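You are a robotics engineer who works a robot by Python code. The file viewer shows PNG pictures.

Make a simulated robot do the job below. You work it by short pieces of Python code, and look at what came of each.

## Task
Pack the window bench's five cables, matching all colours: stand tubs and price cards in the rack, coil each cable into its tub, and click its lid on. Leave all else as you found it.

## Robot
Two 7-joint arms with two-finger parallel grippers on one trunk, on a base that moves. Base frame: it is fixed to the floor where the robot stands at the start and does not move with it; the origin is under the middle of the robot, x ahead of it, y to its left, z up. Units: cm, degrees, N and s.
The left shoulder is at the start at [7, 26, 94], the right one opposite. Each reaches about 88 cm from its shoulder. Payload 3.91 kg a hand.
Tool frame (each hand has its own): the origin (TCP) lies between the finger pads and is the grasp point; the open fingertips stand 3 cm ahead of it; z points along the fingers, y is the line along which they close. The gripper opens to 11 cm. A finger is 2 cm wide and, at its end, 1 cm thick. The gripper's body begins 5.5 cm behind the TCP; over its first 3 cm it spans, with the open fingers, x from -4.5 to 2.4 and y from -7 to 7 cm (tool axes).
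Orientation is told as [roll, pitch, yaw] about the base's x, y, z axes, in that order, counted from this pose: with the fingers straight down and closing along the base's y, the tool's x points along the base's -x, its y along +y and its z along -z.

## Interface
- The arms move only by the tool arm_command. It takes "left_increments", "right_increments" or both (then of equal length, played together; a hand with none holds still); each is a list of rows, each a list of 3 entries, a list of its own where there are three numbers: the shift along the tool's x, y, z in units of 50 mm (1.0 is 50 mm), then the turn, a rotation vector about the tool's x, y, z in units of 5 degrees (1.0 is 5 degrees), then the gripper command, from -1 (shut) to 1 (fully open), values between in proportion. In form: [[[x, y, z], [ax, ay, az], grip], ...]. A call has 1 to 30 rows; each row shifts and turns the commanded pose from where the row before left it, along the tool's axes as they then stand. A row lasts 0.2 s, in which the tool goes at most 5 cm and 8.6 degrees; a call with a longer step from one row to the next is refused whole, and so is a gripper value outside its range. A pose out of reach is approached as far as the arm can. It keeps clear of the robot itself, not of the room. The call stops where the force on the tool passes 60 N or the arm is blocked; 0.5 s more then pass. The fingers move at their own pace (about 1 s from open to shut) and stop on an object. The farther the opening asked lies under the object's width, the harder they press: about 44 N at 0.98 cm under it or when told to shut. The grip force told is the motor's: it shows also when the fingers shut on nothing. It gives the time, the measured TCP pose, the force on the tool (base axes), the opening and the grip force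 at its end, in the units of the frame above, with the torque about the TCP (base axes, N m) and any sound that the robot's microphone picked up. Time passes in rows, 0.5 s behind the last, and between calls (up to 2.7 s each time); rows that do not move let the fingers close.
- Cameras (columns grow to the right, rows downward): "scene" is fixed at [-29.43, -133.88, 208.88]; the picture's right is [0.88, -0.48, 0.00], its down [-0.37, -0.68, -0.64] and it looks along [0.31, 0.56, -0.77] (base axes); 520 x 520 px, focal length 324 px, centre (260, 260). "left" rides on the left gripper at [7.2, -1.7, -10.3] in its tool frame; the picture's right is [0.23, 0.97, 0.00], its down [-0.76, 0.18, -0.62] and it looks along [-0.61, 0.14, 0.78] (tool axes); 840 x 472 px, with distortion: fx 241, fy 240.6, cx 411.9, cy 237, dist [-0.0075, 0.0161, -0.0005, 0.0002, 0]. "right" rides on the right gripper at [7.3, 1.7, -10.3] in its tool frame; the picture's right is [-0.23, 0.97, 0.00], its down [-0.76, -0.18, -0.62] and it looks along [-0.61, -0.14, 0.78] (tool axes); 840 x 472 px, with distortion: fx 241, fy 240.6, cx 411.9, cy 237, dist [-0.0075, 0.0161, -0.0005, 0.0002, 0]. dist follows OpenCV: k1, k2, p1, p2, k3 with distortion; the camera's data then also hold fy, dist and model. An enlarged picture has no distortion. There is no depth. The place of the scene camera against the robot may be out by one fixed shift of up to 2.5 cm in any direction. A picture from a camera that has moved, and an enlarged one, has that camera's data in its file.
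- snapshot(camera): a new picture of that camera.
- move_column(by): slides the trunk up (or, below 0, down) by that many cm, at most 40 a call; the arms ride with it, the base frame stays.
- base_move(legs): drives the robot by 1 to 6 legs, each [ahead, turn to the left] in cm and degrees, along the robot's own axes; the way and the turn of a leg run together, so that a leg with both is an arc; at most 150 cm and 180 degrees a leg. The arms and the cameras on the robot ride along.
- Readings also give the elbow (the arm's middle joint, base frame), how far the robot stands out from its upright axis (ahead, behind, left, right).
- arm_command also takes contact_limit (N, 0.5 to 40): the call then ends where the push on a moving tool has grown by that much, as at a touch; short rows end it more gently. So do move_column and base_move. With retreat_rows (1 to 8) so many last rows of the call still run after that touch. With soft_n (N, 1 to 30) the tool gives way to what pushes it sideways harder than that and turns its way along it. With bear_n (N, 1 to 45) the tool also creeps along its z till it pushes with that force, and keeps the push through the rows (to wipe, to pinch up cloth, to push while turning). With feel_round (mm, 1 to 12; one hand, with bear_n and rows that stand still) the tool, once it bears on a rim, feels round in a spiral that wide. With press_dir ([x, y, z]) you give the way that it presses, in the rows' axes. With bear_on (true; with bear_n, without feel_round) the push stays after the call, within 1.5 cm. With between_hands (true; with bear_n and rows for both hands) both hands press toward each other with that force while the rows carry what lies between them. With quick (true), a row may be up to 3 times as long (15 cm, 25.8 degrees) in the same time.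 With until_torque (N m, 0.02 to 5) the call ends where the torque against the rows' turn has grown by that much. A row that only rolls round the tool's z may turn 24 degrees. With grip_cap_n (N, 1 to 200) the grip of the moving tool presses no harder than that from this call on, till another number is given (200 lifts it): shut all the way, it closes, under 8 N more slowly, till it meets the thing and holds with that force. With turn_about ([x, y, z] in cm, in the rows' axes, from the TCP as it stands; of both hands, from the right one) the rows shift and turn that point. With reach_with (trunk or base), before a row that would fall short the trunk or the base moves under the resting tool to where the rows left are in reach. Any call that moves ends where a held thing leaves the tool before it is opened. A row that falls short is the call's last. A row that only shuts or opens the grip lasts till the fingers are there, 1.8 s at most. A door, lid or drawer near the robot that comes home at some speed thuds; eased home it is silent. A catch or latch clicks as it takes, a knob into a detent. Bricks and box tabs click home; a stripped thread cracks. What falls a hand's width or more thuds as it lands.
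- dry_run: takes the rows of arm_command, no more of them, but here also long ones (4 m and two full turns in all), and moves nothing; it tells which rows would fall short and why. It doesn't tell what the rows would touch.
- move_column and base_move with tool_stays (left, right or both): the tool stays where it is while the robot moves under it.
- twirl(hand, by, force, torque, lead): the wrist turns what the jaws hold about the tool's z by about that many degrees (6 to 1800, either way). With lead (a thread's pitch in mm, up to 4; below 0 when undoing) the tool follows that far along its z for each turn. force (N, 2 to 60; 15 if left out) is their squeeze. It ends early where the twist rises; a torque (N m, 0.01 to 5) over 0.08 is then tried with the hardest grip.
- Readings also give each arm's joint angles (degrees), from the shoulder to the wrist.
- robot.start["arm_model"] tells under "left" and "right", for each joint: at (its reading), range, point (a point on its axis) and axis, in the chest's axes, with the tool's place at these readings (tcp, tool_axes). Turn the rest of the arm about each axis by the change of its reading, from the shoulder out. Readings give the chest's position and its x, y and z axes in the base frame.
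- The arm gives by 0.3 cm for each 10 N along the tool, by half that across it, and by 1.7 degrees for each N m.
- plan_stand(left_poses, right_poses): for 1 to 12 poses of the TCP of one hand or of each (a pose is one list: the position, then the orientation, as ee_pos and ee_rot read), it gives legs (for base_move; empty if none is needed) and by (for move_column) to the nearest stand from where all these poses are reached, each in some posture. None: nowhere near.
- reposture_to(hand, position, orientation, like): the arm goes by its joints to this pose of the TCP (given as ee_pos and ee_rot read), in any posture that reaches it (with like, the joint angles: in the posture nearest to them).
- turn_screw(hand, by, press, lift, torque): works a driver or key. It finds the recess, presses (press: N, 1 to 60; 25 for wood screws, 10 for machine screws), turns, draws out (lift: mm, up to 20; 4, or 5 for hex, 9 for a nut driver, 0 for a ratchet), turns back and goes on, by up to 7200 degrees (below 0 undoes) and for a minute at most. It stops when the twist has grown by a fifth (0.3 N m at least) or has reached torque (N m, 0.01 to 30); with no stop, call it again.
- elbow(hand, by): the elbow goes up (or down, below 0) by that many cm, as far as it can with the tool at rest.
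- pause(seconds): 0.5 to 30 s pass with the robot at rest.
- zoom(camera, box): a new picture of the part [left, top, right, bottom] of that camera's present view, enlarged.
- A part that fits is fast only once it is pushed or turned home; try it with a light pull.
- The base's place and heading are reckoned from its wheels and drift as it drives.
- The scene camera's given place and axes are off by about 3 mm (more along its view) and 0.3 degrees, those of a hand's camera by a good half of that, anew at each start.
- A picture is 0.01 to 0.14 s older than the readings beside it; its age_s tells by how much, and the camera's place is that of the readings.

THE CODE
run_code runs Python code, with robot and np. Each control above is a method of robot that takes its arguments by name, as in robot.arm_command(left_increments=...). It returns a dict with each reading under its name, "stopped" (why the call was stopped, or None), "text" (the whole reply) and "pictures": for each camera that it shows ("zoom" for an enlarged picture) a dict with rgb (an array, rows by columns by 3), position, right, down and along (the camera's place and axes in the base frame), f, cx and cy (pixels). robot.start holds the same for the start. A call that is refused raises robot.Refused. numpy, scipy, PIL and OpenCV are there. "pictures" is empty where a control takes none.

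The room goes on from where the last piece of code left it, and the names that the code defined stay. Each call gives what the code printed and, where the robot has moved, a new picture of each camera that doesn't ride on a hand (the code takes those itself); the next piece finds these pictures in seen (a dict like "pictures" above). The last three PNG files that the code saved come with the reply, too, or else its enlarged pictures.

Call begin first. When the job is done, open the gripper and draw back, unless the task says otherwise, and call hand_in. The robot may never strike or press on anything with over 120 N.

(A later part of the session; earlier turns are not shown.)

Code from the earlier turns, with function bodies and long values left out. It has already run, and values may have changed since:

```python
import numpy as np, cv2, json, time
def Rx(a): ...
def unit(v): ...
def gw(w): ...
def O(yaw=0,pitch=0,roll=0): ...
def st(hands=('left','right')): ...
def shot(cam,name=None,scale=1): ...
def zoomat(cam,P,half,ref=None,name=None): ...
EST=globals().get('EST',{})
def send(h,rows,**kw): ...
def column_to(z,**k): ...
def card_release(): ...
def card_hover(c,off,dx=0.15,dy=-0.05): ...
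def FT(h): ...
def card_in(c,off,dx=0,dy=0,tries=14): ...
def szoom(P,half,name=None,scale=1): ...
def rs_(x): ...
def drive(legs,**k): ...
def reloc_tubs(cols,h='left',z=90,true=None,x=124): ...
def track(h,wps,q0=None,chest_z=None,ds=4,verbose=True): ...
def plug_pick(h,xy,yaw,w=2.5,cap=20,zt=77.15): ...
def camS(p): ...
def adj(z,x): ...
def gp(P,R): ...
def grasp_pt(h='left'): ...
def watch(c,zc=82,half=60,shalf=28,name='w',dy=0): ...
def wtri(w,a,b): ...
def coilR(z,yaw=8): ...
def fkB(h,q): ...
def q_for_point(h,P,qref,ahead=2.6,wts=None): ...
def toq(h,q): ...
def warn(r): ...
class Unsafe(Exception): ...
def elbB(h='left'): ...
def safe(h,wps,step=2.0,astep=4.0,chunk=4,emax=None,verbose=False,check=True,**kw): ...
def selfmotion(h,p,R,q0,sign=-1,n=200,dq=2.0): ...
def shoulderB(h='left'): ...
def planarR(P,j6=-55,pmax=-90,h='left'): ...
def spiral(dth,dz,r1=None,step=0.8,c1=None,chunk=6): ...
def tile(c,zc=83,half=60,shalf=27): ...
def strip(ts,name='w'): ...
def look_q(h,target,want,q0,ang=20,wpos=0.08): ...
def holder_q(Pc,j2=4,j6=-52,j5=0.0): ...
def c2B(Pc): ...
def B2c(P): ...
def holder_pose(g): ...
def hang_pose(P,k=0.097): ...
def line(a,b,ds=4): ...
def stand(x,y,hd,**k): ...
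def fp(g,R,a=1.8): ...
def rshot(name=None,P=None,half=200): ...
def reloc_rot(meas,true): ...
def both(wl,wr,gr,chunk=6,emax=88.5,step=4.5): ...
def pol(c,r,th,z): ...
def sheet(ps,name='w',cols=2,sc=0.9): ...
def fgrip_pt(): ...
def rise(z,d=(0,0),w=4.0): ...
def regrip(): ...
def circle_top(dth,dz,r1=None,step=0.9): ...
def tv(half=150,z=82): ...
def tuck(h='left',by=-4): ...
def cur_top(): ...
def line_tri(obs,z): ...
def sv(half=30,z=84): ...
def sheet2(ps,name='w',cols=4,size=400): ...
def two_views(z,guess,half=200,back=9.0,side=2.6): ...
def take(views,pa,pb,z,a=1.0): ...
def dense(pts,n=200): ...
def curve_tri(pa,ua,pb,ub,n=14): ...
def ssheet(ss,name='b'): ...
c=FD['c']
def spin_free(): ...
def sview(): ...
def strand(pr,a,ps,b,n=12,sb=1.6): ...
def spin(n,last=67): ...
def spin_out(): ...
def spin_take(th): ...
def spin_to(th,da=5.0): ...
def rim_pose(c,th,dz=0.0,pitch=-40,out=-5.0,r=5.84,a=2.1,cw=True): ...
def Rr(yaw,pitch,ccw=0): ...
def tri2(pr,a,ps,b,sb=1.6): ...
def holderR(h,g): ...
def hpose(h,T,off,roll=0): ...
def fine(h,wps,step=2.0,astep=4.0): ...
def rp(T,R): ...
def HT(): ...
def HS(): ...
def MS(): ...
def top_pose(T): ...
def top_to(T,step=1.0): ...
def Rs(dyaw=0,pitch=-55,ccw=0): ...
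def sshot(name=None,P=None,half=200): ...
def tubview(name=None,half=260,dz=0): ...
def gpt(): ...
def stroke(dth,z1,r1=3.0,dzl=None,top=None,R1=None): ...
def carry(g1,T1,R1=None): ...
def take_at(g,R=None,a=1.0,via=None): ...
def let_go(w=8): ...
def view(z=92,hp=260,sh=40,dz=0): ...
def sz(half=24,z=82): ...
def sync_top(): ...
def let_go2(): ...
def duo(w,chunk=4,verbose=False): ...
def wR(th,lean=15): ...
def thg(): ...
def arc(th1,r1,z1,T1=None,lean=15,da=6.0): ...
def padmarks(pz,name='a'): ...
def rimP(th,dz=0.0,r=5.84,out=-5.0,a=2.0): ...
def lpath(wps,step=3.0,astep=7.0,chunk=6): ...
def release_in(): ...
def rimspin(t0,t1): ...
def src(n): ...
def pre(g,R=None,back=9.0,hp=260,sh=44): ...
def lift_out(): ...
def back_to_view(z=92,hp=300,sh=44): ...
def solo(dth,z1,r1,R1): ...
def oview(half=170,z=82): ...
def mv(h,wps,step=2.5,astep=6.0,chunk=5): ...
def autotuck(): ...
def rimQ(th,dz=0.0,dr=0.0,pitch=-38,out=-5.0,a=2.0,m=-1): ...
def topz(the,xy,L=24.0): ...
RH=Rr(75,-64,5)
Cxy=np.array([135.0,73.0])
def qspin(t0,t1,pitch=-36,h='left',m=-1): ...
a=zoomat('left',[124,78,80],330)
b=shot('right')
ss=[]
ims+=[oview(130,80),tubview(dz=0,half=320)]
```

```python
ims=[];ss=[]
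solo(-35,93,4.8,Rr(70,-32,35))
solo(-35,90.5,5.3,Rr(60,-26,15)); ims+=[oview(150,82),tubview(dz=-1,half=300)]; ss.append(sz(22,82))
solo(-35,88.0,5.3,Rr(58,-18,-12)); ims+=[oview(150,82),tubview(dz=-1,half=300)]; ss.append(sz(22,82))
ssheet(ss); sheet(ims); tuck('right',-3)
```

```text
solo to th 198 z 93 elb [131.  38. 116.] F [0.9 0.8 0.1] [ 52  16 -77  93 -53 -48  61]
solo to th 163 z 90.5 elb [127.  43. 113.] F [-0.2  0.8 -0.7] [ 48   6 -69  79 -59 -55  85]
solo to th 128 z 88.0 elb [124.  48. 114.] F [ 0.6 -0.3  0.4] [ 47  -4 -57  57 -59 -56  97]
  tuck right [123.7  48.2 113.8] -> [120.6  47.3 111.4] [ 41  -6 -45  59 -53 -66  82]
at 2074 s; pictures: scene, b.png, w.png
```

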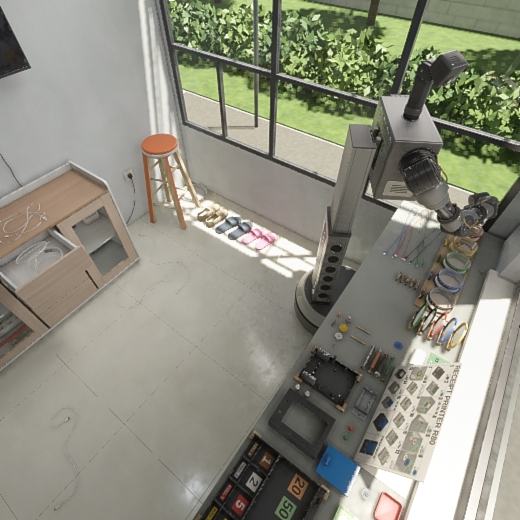

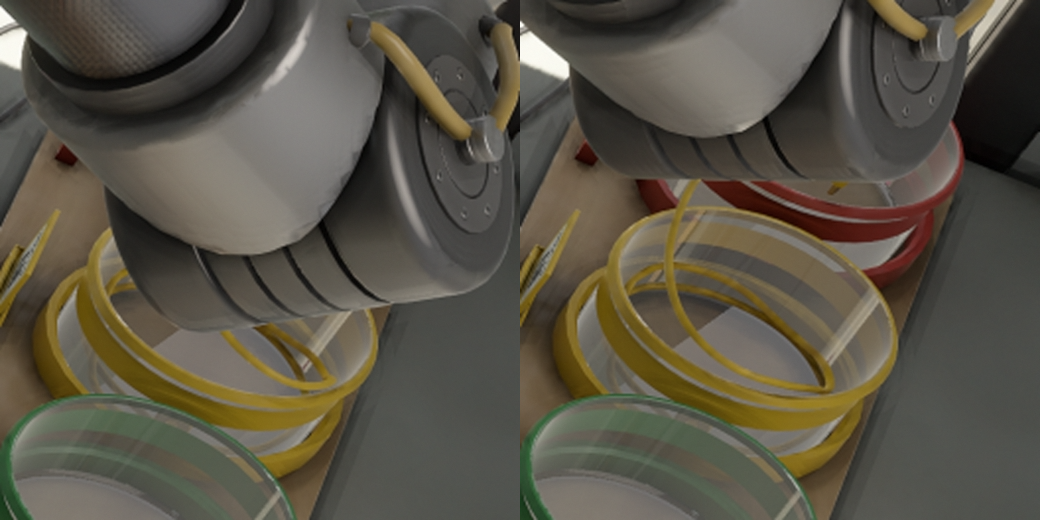

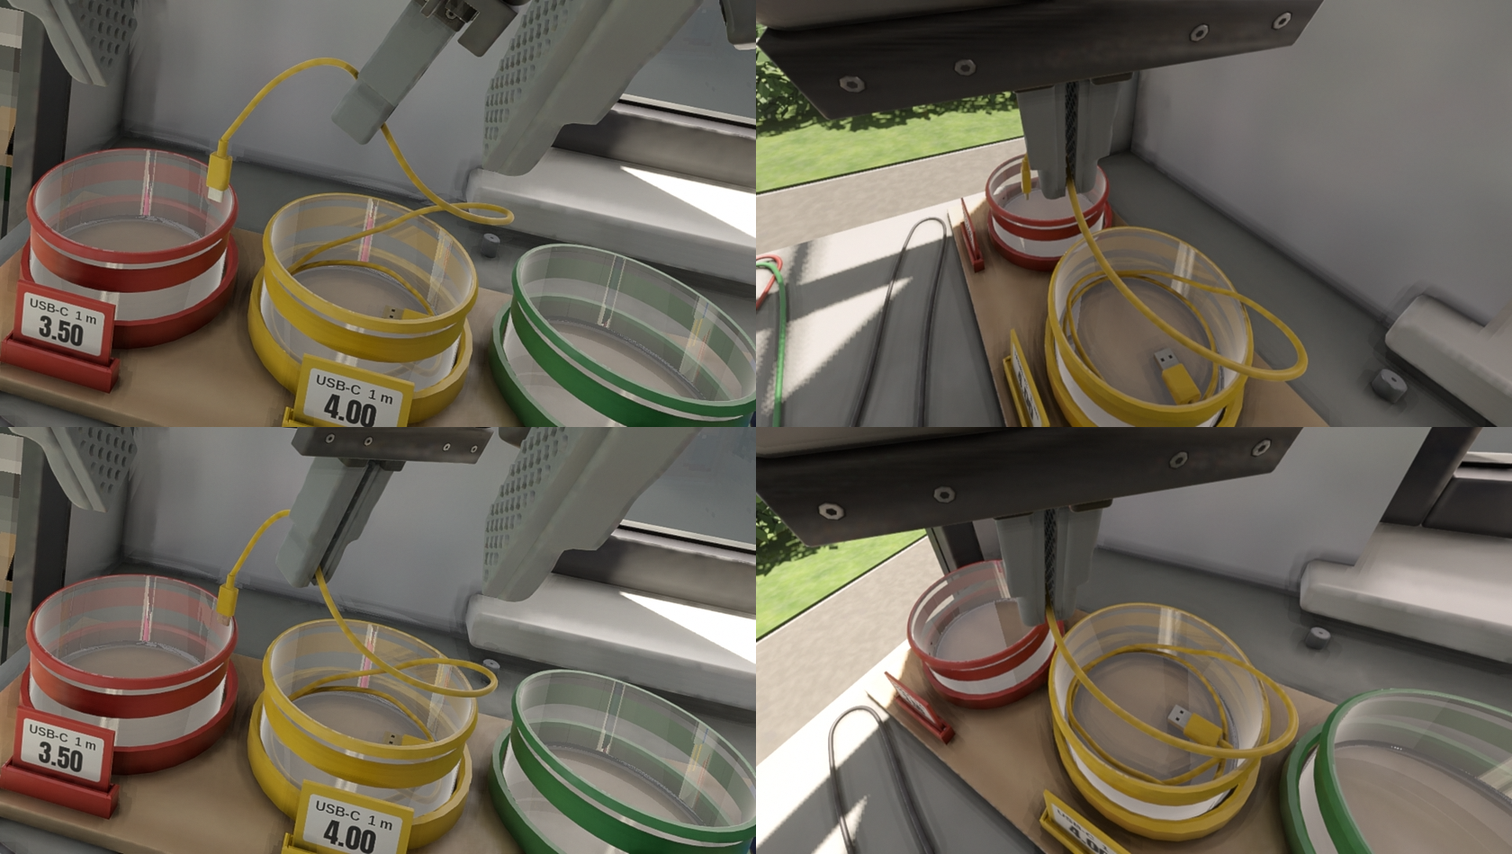

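```python
ims=[];ss=[]
solo(-16,86.5,5.3,Rr(58,-15,-26)); ims+=[oview(150,82),tubview(dz=-1,half=300)]; ss.append(sz(22,82))
solo(-12,84.5,5.0,Rr(58,-13,-37)); ims+=[oview(150,82),tubview(dz=-1,half=300)]; ss.append(sz(22,82))
ssheet(ss); sheet(ims)
```

```text
solo to th 112 z 86.5 elb [120.  49. 112.] F [-0.1 -0.7  0.4] [ 42  -9 -42  50 -46 -65  85]
solo to th 100 z 84.5 elb [120.  51. 113.] F [0.8 0.6 1.1] [ 43 -11 -40  41 -38 -62  86]
at 2078 s; pictures: scene, b.png, w.png
```

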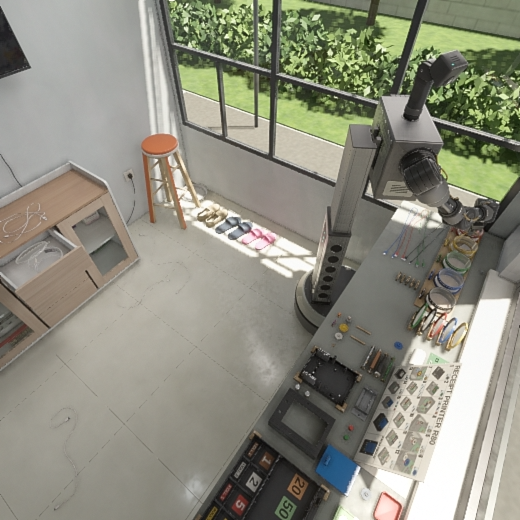

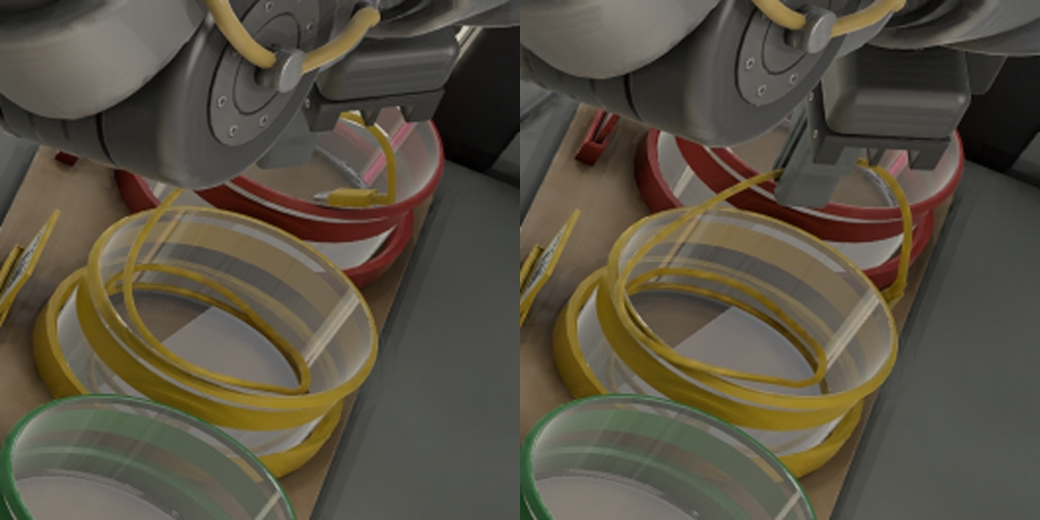

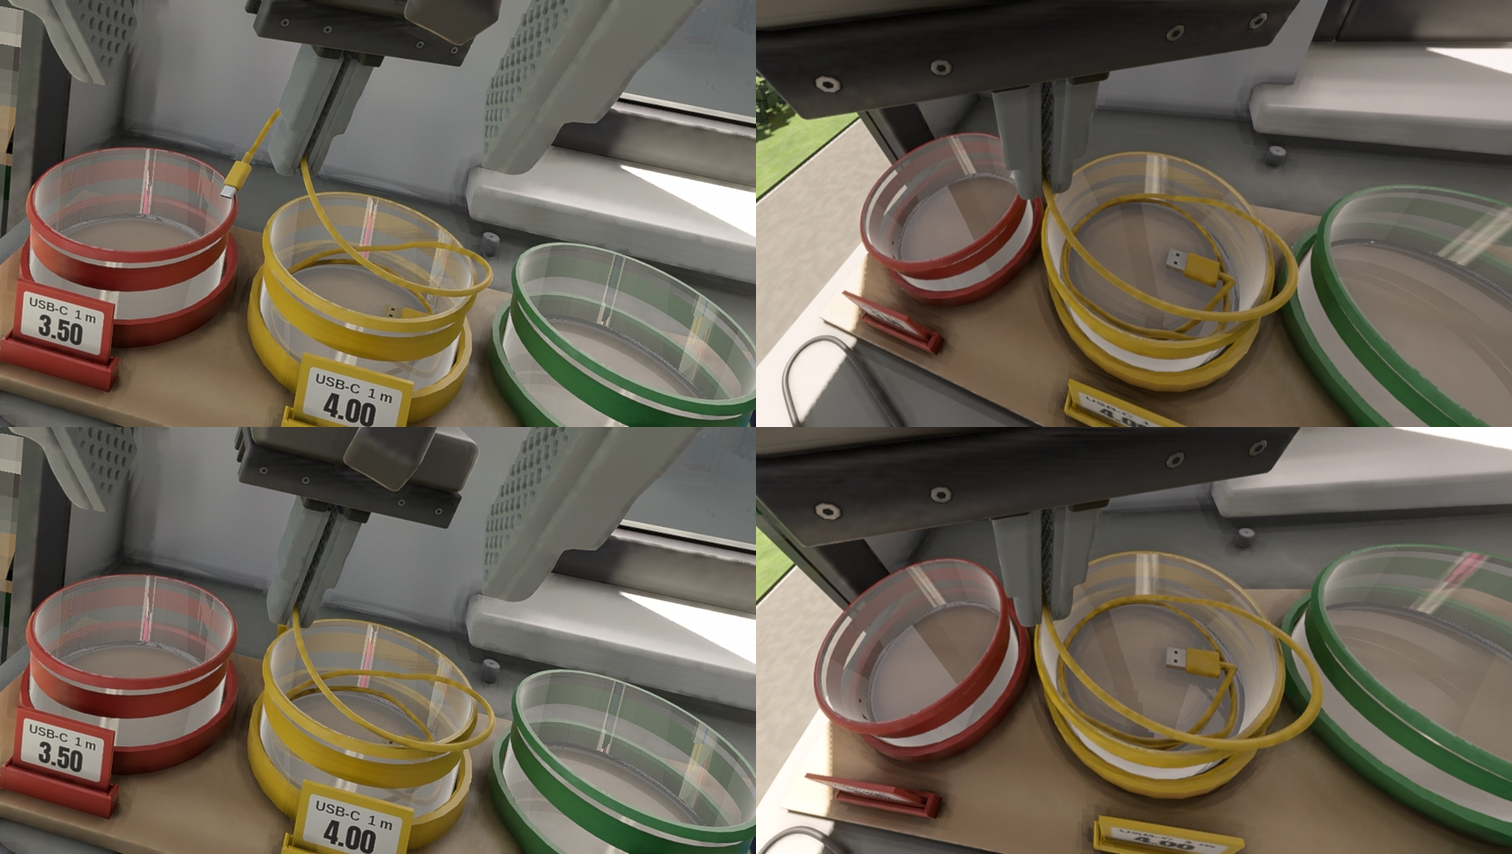

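```python
ims=[];ss=[]
solo(-3,85.8,7.2,Rr(62,-22,-48)); ims+=[oview(150,82),tubview(dz=-1,half=300)]; ss.append(sz(22,82))
solo(-10,84.2,7.6,Rr(66,-28,-58)); ims+=[oview(150,82),tubview(dz=-1,half=300)]; ss.append(sz(22,82))
ssheet(ss); sheet(ims)
```

```text
solo to th 97 z 85.8 elb [119.  49. 111.] F [0.7 0.1 0.6] [ 40  -9 -42  50 -32 -59  90]
solo to th 87 z 84.2 elb [119.  48. 110.] F [ 0.2 -0.9 -0.5] [ 38  -8 -43  48 -25 -50  90]
at 2082 s; pictures: scene, b.png, w.png
```

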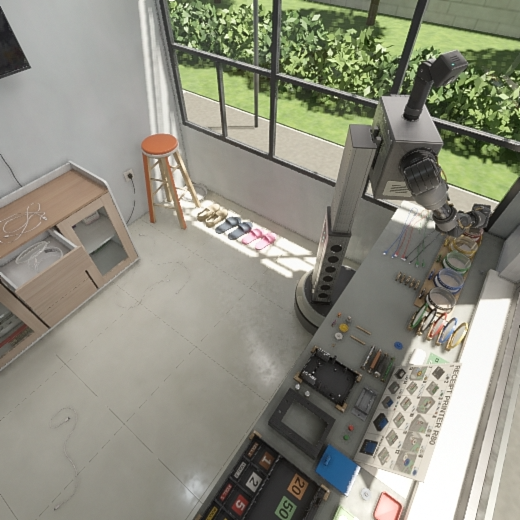

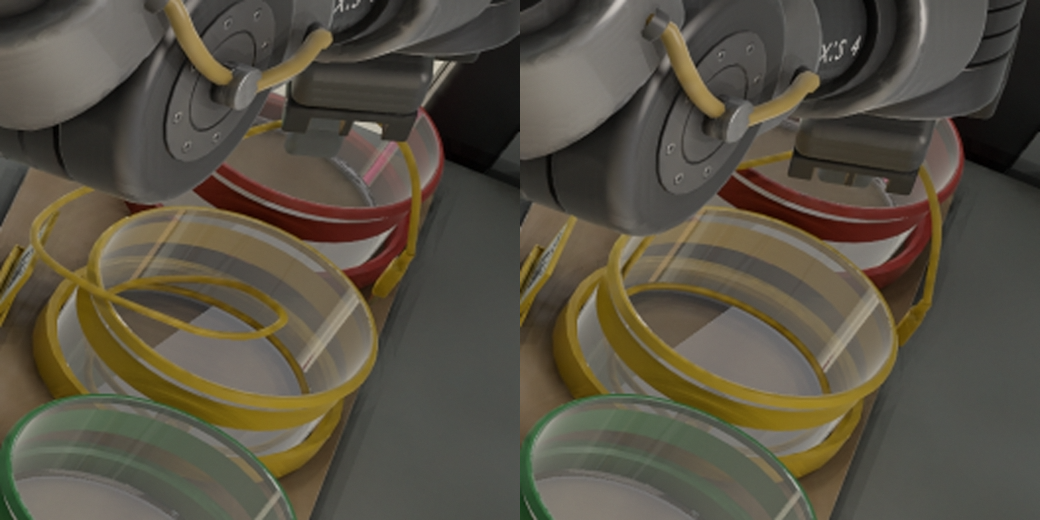

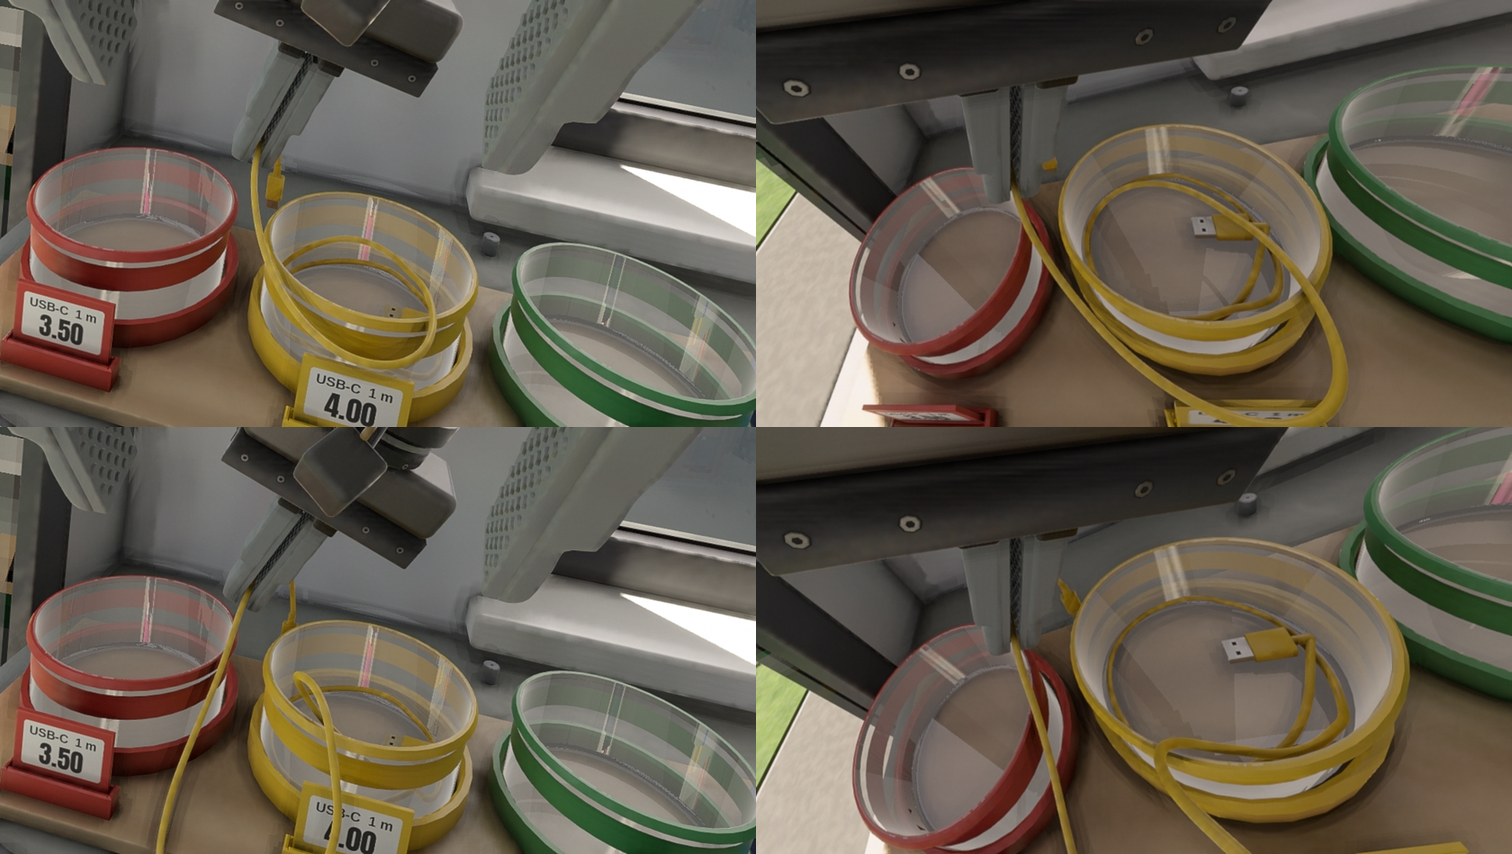

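```python
ims=[]
for g,R in (([131.5,81,92],Rr(52,-30,-45)),([130,79,101],Rr(52,-45,-25)),([130,77,110],Rr(58,-60,-5)),([133,76,107],Rr(70,-62,0)),([133.5,74.8,103.9],RH)):
    mv('right',[(fp(g,R,1.3),R)],step=1.2,astep=4); ims.append(zoomat('left',[130,77,83],200))
ims.append(zoomat('right',[133,76,104],300)); sheet(ims); tuck('right',-4); st()
```

```text
tuck right [133.1  28.8 117.5] -> [131.9  28.6 115.7] [ 48  29 -71 110 -16 -46  68]
  tuck right [131.6  26.3 115.1] -> [127.9  26.2 111.2] [ 37  29 -58 106 -18 -35  49]
left B [111.97  80.03  96.98] rpy [  0. -42.   0.] F [ 0.3 -0.4 -0.4] T [-0.02  0.01 -0.01] w 8.94 gf 0.1 q [  1  16 -18 126 -59 -67  59] elb [ 73.  85. 102.]
right B [133.18  73.69 104.56] rpy [-10.2 -63.6  86.2] F [-0.4 -0.4 -0.1] T [ 0.02  0.04 -0.03] w 0.3 gf 13.8 q [ 37  29 -58 106 -18 -35  49] elb [128.  27. 111.]
t 2098.2 chest [ 82.13  48.11 138.14] stopped None {}
at 2098 s; pictures: scene, w.png
```

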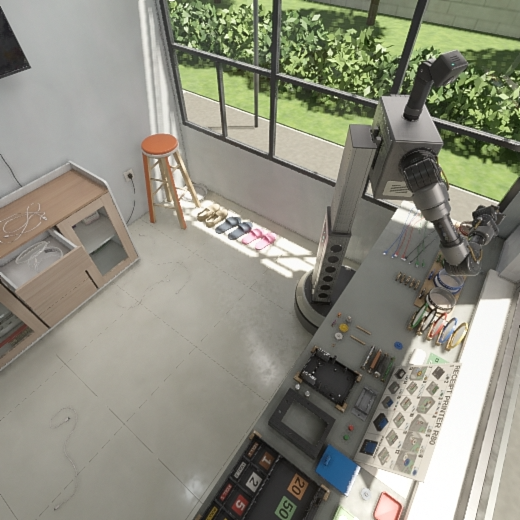

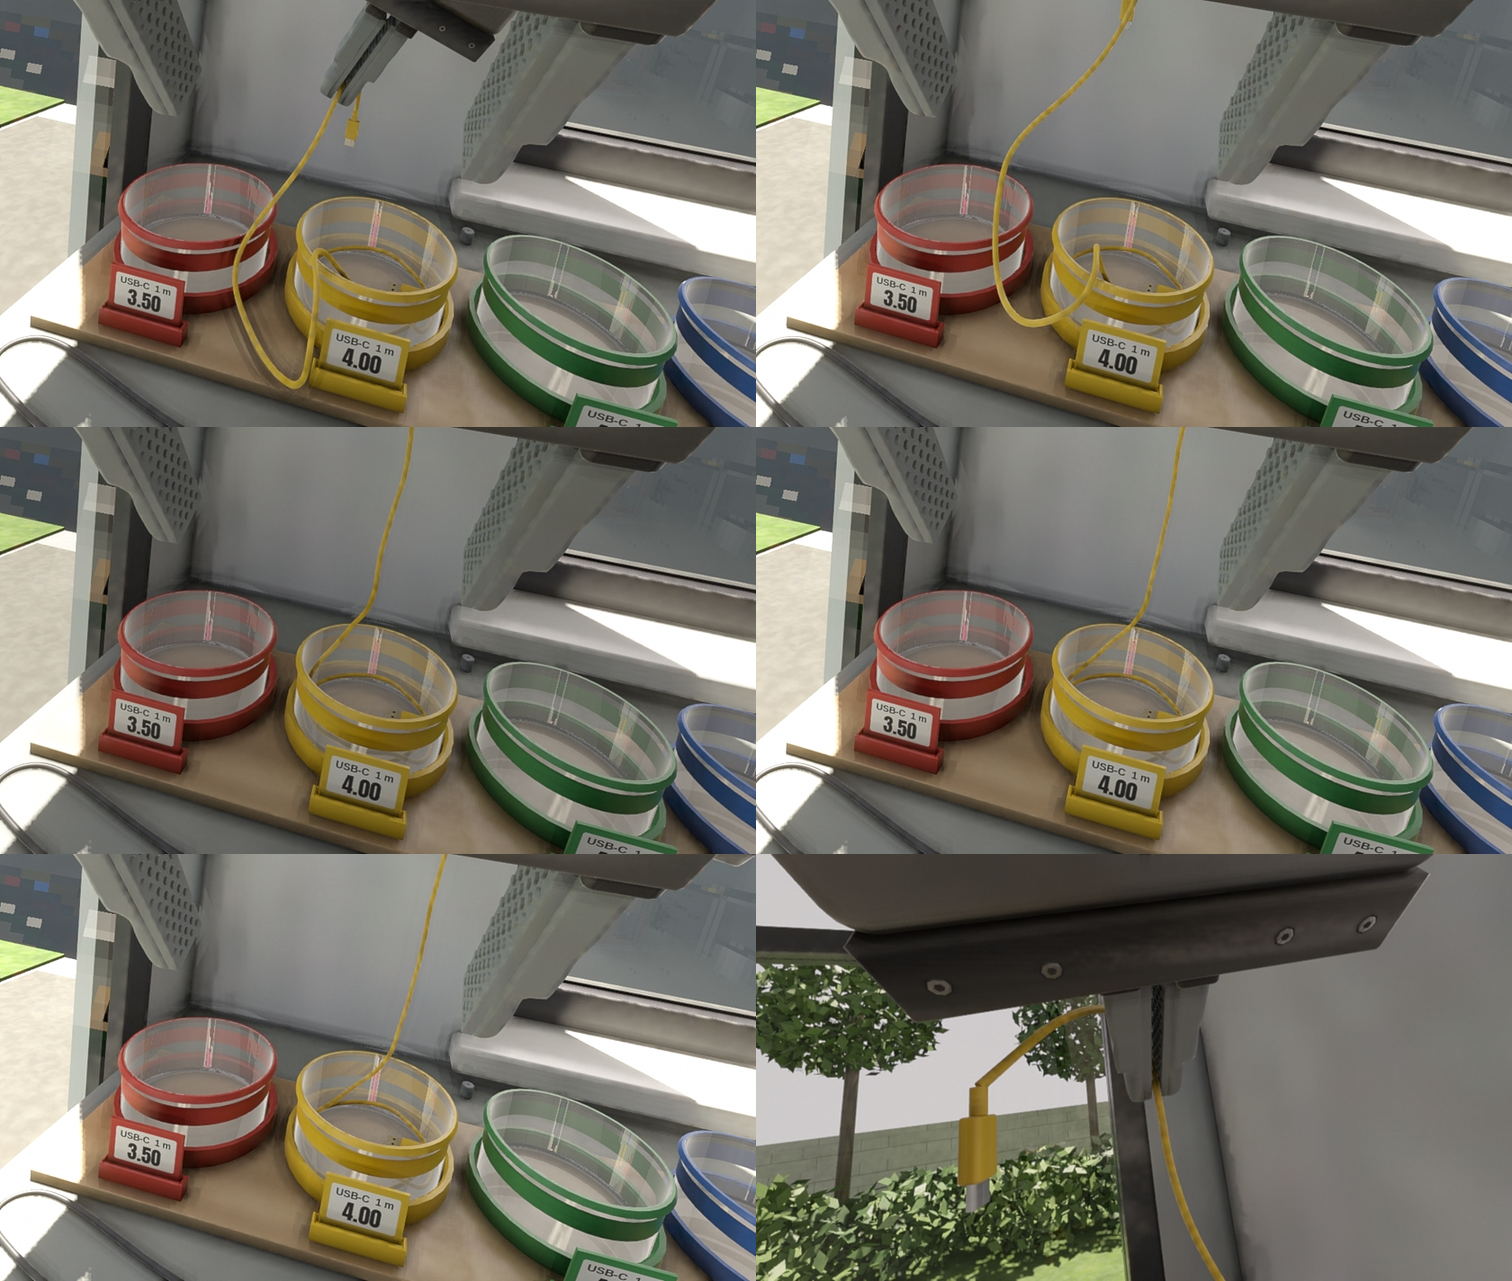

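```python
mv('left',[([119,83,92],O(2,-40),gw(1.4))])
ims=[]; the=25
for t0,t1 in ((72,130),(55,130),(55,130),(55,130),(53,130)):
    mv('right',[(fp(topz(the+35,Cxy*0.5+np.array(c)*0.5,24.6),RH,1.3),RH)],step=1)
    ims+=qspin(t0,t1)[1:]; the+=t1-t0
mv('left',[([119,82,92],O(5,-40),gw(9)),([112,80,97],O(0,-42))]); ims.append(oview(200,85))
sheet(ims); st()
```

```text
spin 72 130 w 0.66 F [ 0.5 -2.   3.3]
spin 55 130 w 0.69 F [-0.2 -0.6  0.4]
spin 55 130 w 0.63 F [0.4 0.4 3.2]
spin 55 130 w 0.67 F [ 1.3 -1.6  1.6]
spin 53 130 w 0.7 F [ 0.2 -0.1 -0.3]
left B [112.04  79.92  97.  ] rpy [ -0.1 -42.    0.1] F [ 1.2  0.1 -0.3] T [0.01 0.02 0.04] w 8.92 gf 0.1 q [ -2  -4   5 126 -83 -70  52] elb [ 77.  74. 100.]
right B [133.25  73.71 104.92] rpy [-10.2 -63.6  86.2] F [-0.4 -0.6 -0.1] T [ 0.01 -0.03  0.01] w 0.3 gf 13.6 q [ 37  29 -58 106 -19 -35  50] elb [128.  27. 112.]
t 2182.5 chest [ 82.06  47.94 138.15] stopped None {}
at 2183 s; pictures: scene, w.png
```

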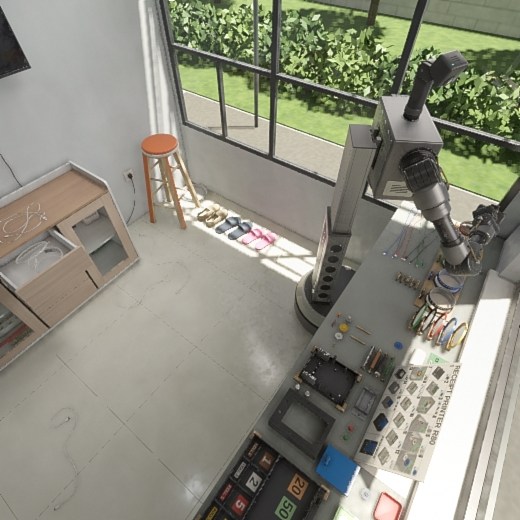

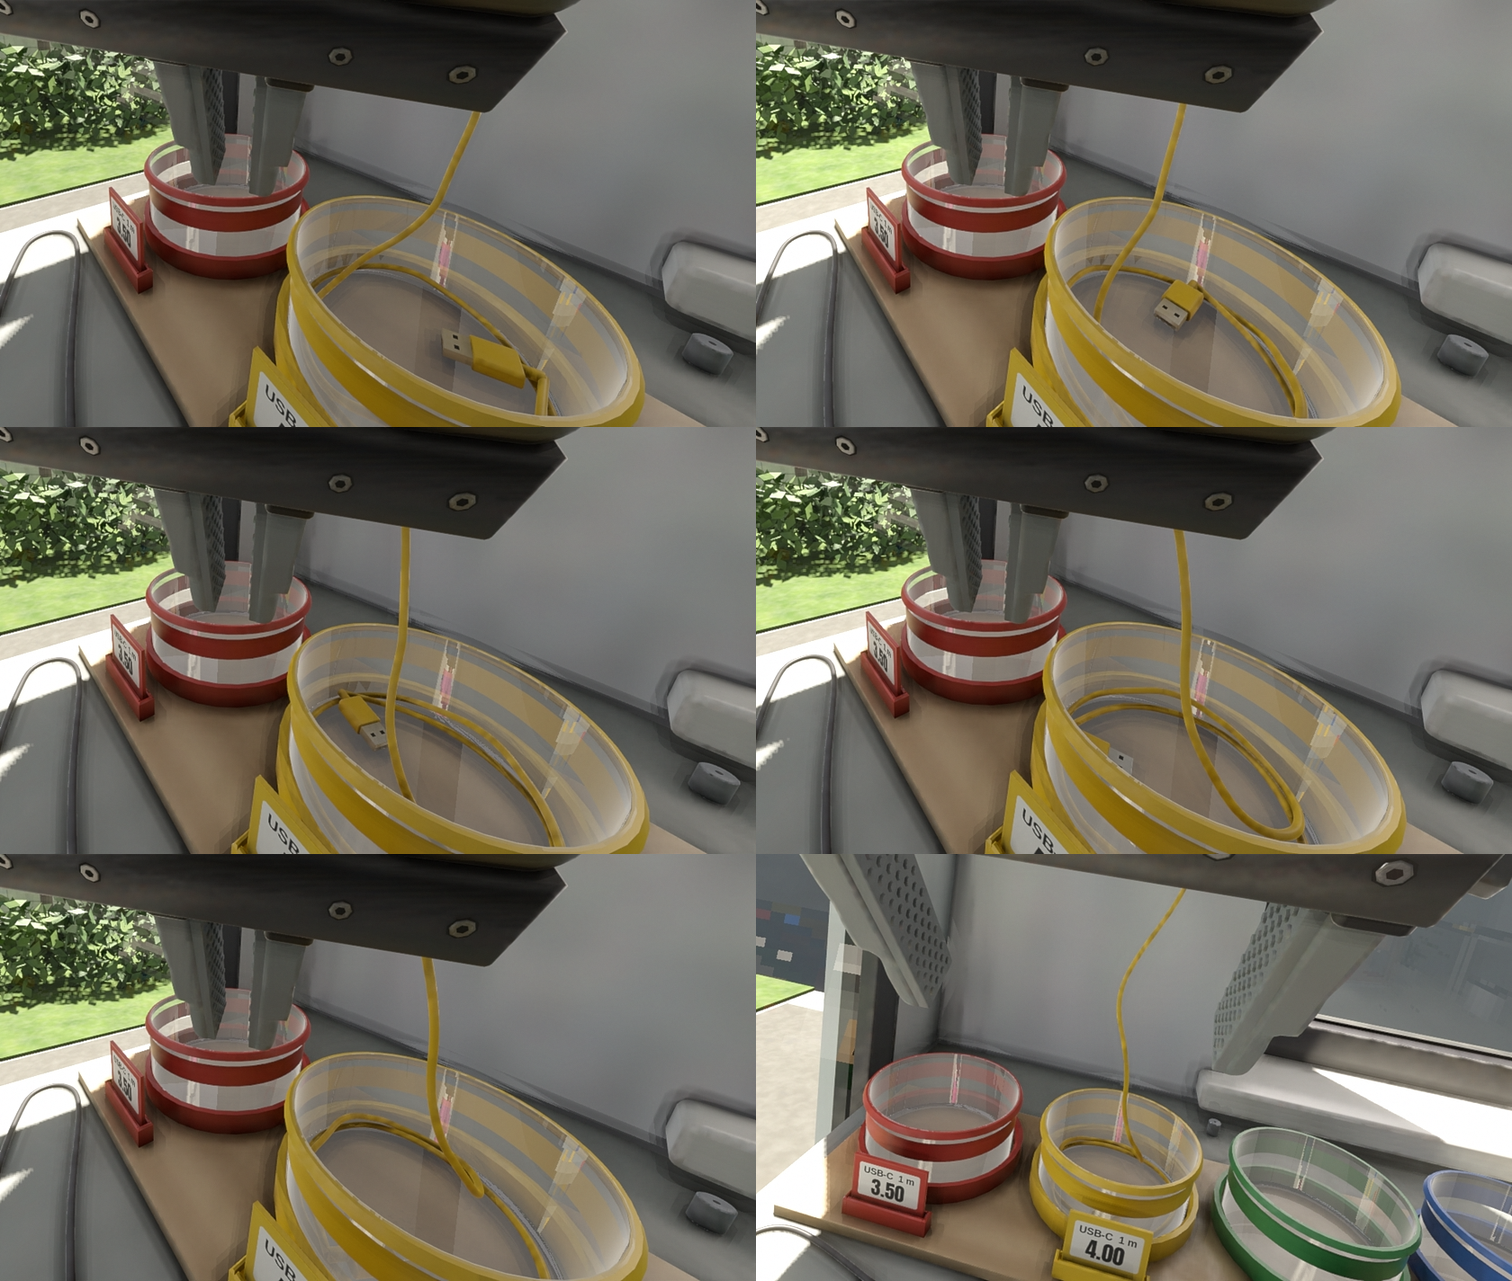

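```python
tuck('right',-5); ims=[];ss=[]
solo(-35,101,3.0,Rr(75,-52,15))
solo(-45,96.5,3.5,Rr(70,-40,30)); ims+=[oview(170,83),tubview(dz=0,half=320)]; ss.append(sz(22,82))
solo(-40,92,4.0,Rr(62,-28,25)); ims+=[oview(170,83),tubview(dz=0,half=320)]; ss.append(sz(22,82))
ssheet(ss); sheet(ims)
```

```text
tuck right [128.2  26.5 111.6] -> [122.4  28.6 106.2] [ 26  20 -37 105 -32 -38  39]
solo to th 277 z 101 elb [125.  29. 108.] F [ 0.6 -1.3  0. ] [ 31  21 -42 104 -45 -45  43]
solo to th 232 z 96.5 elb [125.  33. 109.] F [-0.2 -0.1 -0.1] [ 34  17 -49 100 -52 -56  42]
solo to th 193 z 92 elb [122.  40. 108.] F [0.1 0.5 0.6] [ 35   6 -46  86 -63 -66  56]
at 2192 s; pictures: scene, b.png, w.png
```

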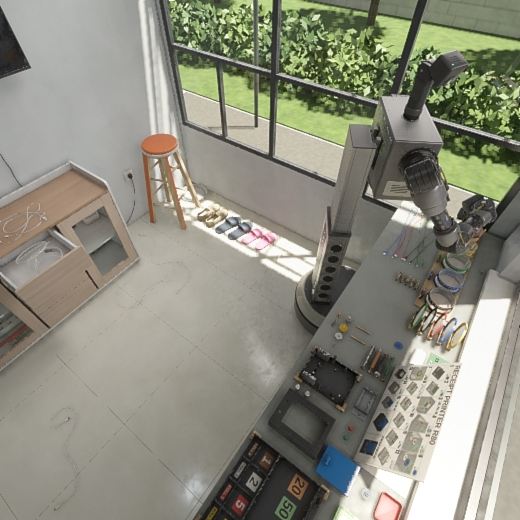

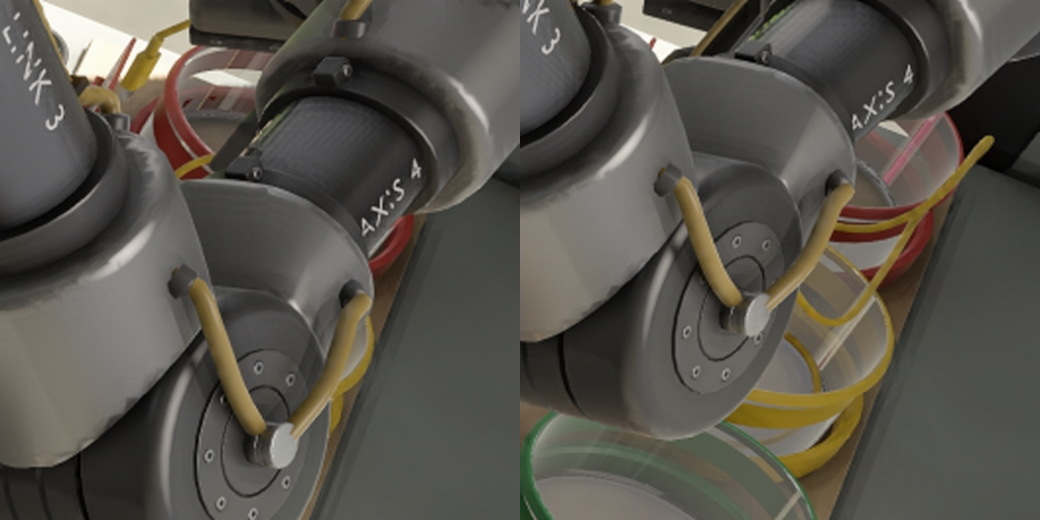

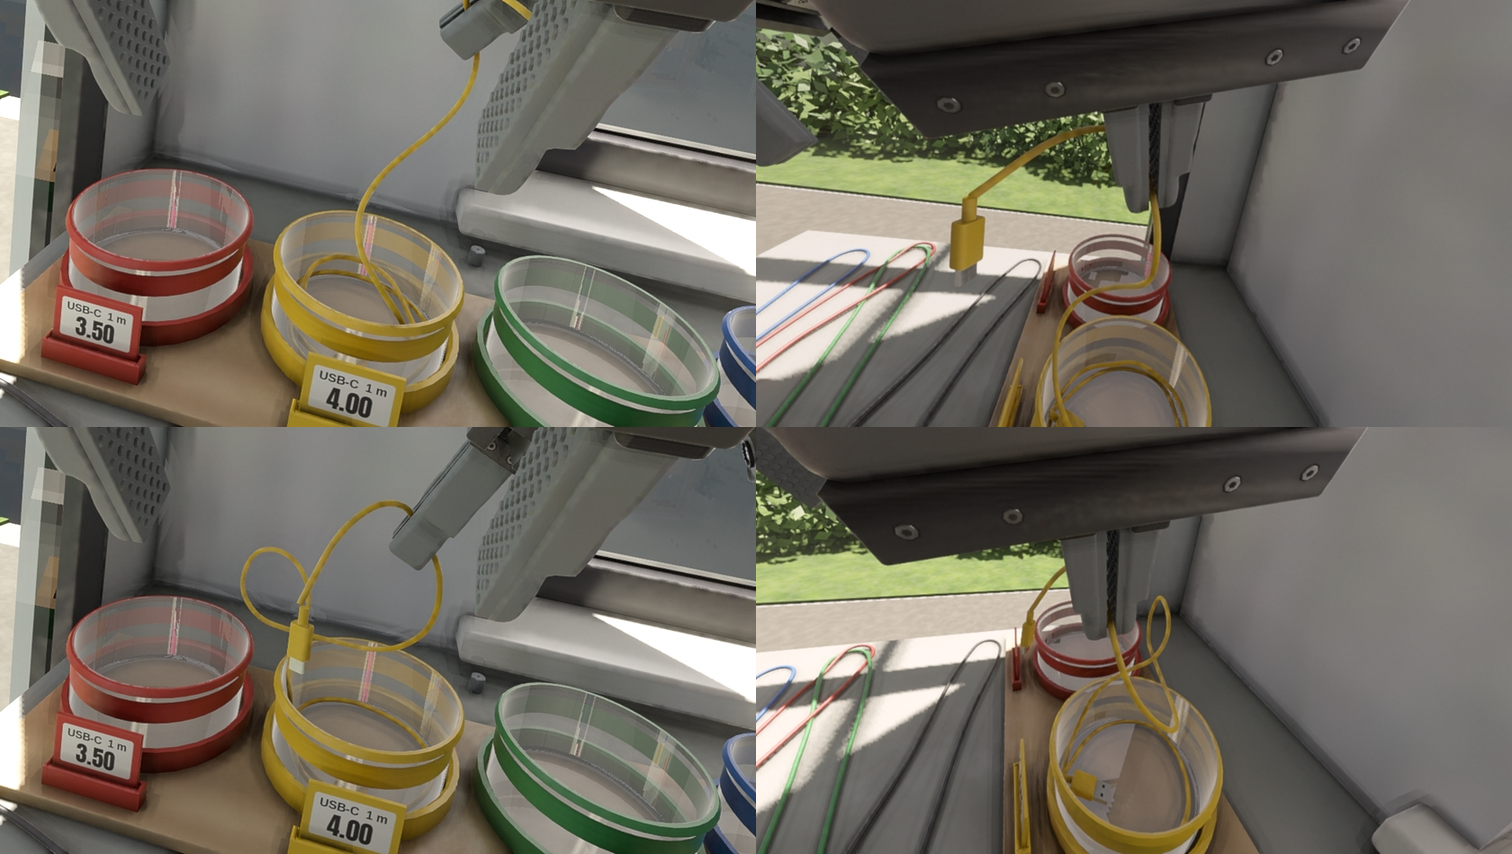

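```python
ims=[]
solo(30,97,3.0,Rr(72,-42,30)); ims.append(oview(200,85))
RH2=Rr(92,-62,12)
mv('right',[(fp([132.5,75.0,103],RH2,1.3),RH2),(fp([132.5,75.5,106],RH2,1.3),RH2)],step=1,astep=4); ims.append(oview(200,85))
mv('right',[(fp([132.5,75.5,102.5],RH2,1.3),RH2)],step=1,astep=4); ims.append(oview(200,85)); ims.append(zoomat('right',[132.5,76,96],330))
sheet(ims); st()
```

```text
solo to th 223 z 97 elb [125.  33. 109.] F [ 0.2 -0.5 -0.1] [ 35  17 -50 100 -50 -53  38]
left B [112.04  79.92  97.  ] rpy [ -0.1 -42.    0.1] F [-0.4  0.1 -0.4] T [ 0.   -0.01 -0.01] w 8.92 gf 0.0 q [ -2  -4   5 126 -84 -70  53] elb [ 77.  74. 100.]
right B [132.52  74.39 103.07] rpy [-21.4 -59.7 116.4] F [ 0.1 -0.4 -0.3] T [-0.02  0.01 -0.02] w 0.3 gf 13.7 q [ 33  22 -40  96 -46 -21  33] elb [126.  30. 109.]
t 2201.1 chest [ 82.05  47.99 138.13] stopped None {}
at 2202 s; pictures: scene, w.png
```

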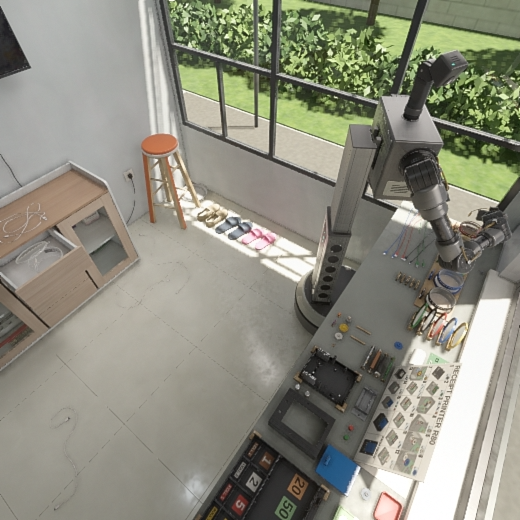

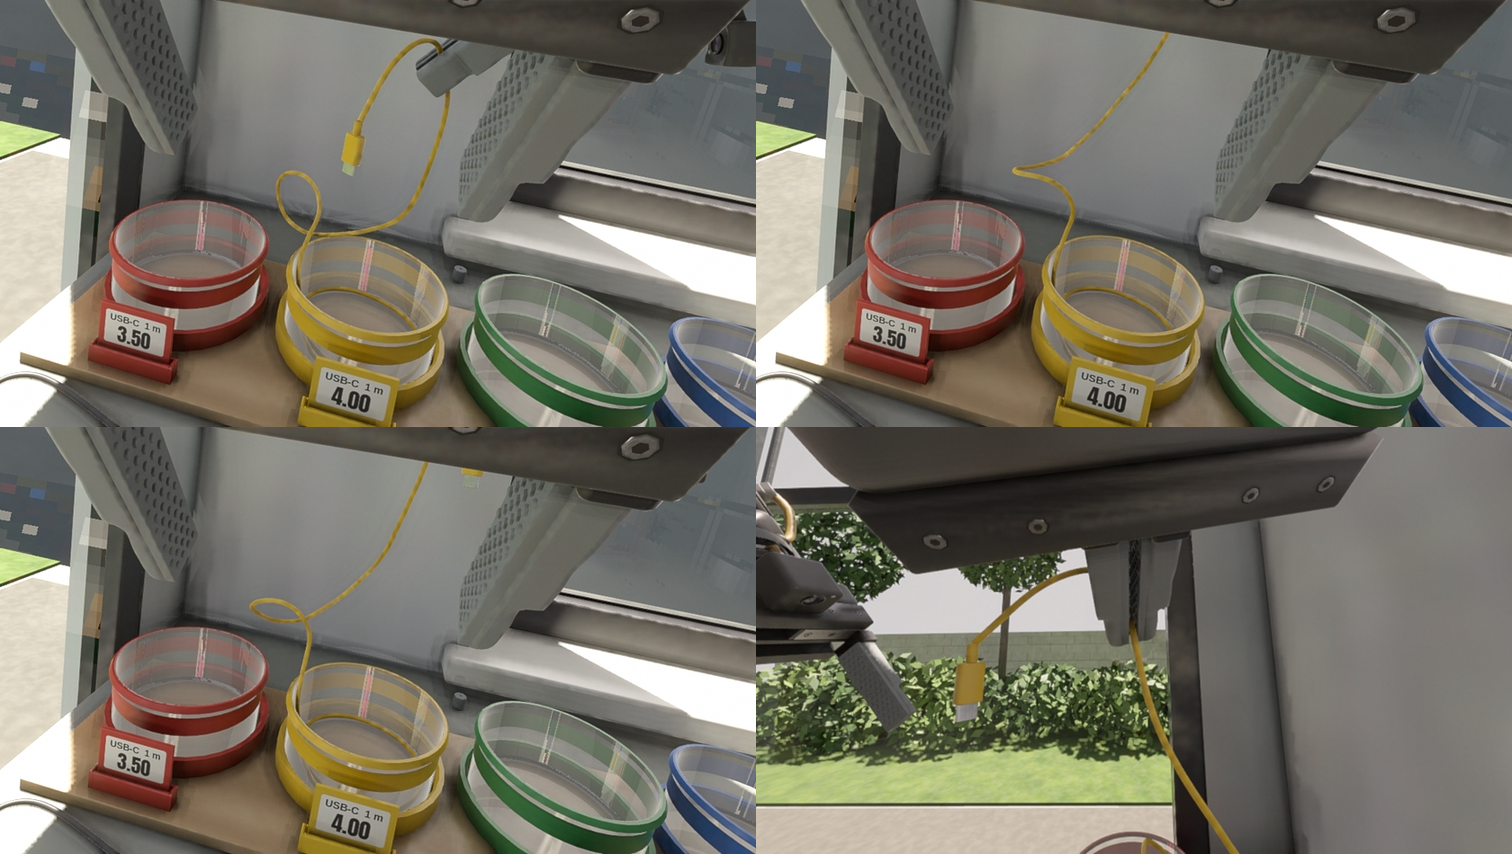

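```python
ims=[]
RH3=Rr(95,-58,25)
for g,R in (([131,74,106],RH2),([131,74,109],RH3),([131,74,111.5],RH3)):
    mv('right',[(fp(g,R,1.3),R)],step=1,astep=4); ims.append(oview(220,86))
ims.append(zoomat('right',[132.5,76,96],420)); sheet(ims); print(FT('right')[0])
```

```text
[-0.45 -0.45  0.1 ]
at 2208 s; pictures: scene, w.png
```

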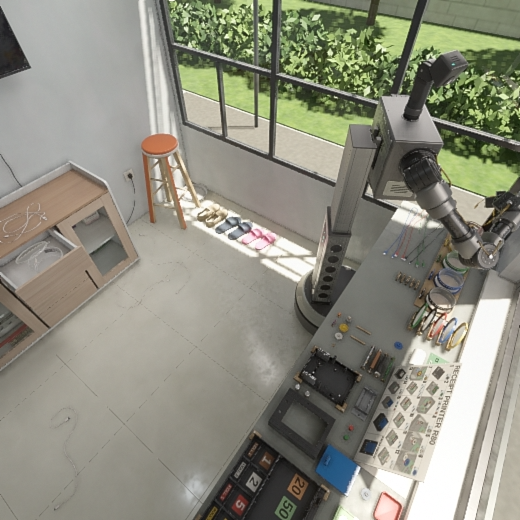

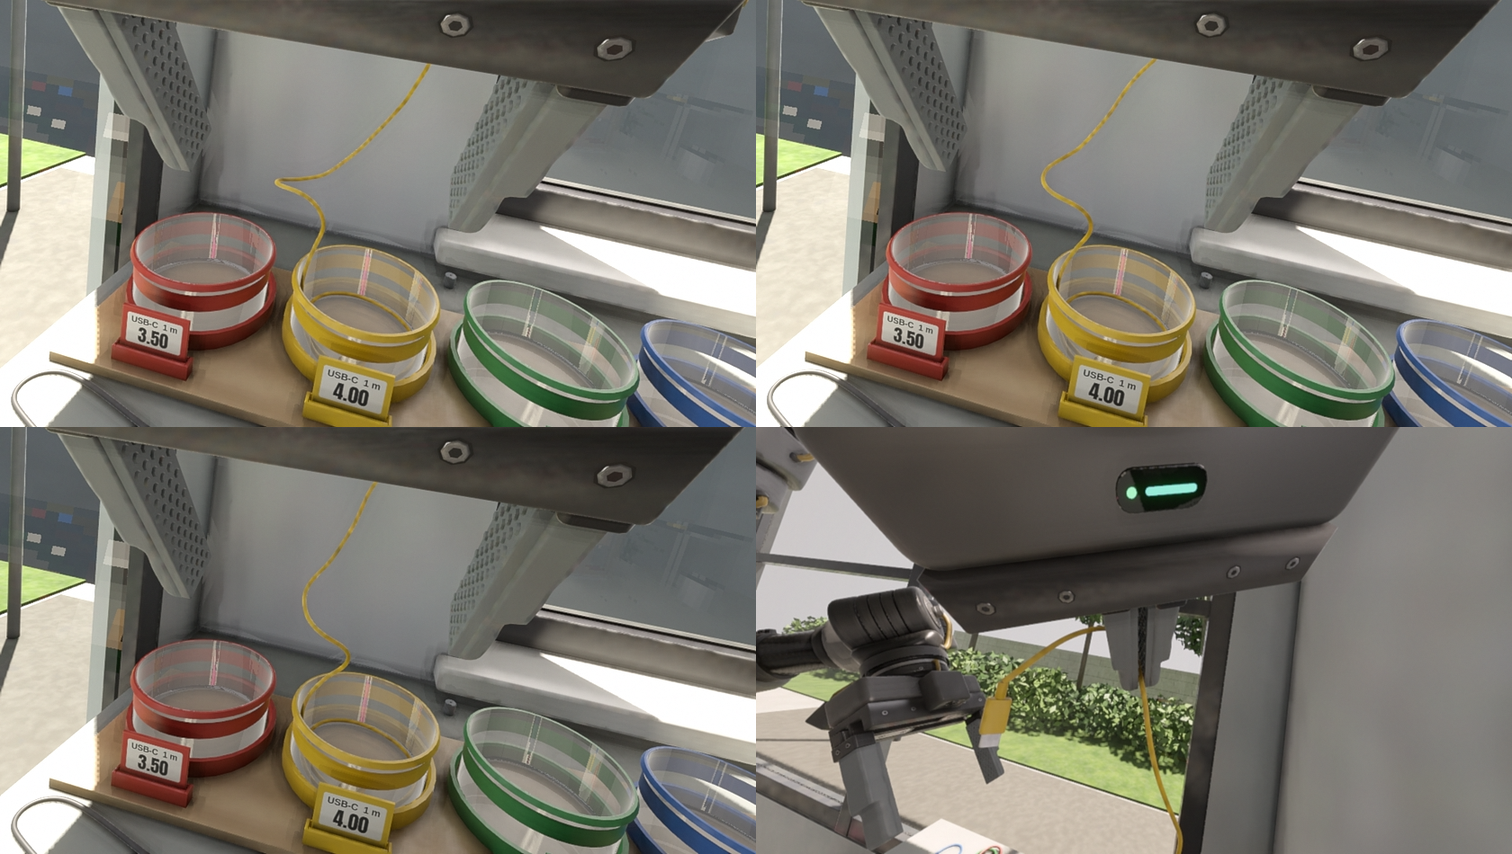

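```python
column_to(142.5,tool_stays='both'); EST.clear(); autotuck()
RL=O(-12,-58); g0=np.array([132,76.5,103])
mv('left',[(fp(g0-10*unit(np.r_[RL[:2,2],0]),RL),RL,gw(7))])
pl=zoomat('left',g0-[0,0,3],280,None,'a'); pq=zoomat('right',g0+[0,0,1],300,None,'b'); st()
```

```text
left B [120.7   78.85 103.97] rpy [  0.3 -57.9 -12.2] F [-0.2  0.5 -0.3] T [0.02 0.01 0.01] w 7.16 gf 0.0 q [  2  -6   4 114 -62 -52  22] elb [ 80.  74. 105.]
right B [131.29  72.87 112.16] rpy [-34.  -50.  136.5] F [-0.1 -0.5  0. ] T [-0.01  0.    0.02] w 0.3 gf 13.6 q [ 40  26 -42 104 -55 -22  34] elb [130.  30. 117.]
t 2211.3 chest [ 82.18  48.02 142.64] stopped None {}
at 2211 s; pictures: scene, a.png, b.png
```

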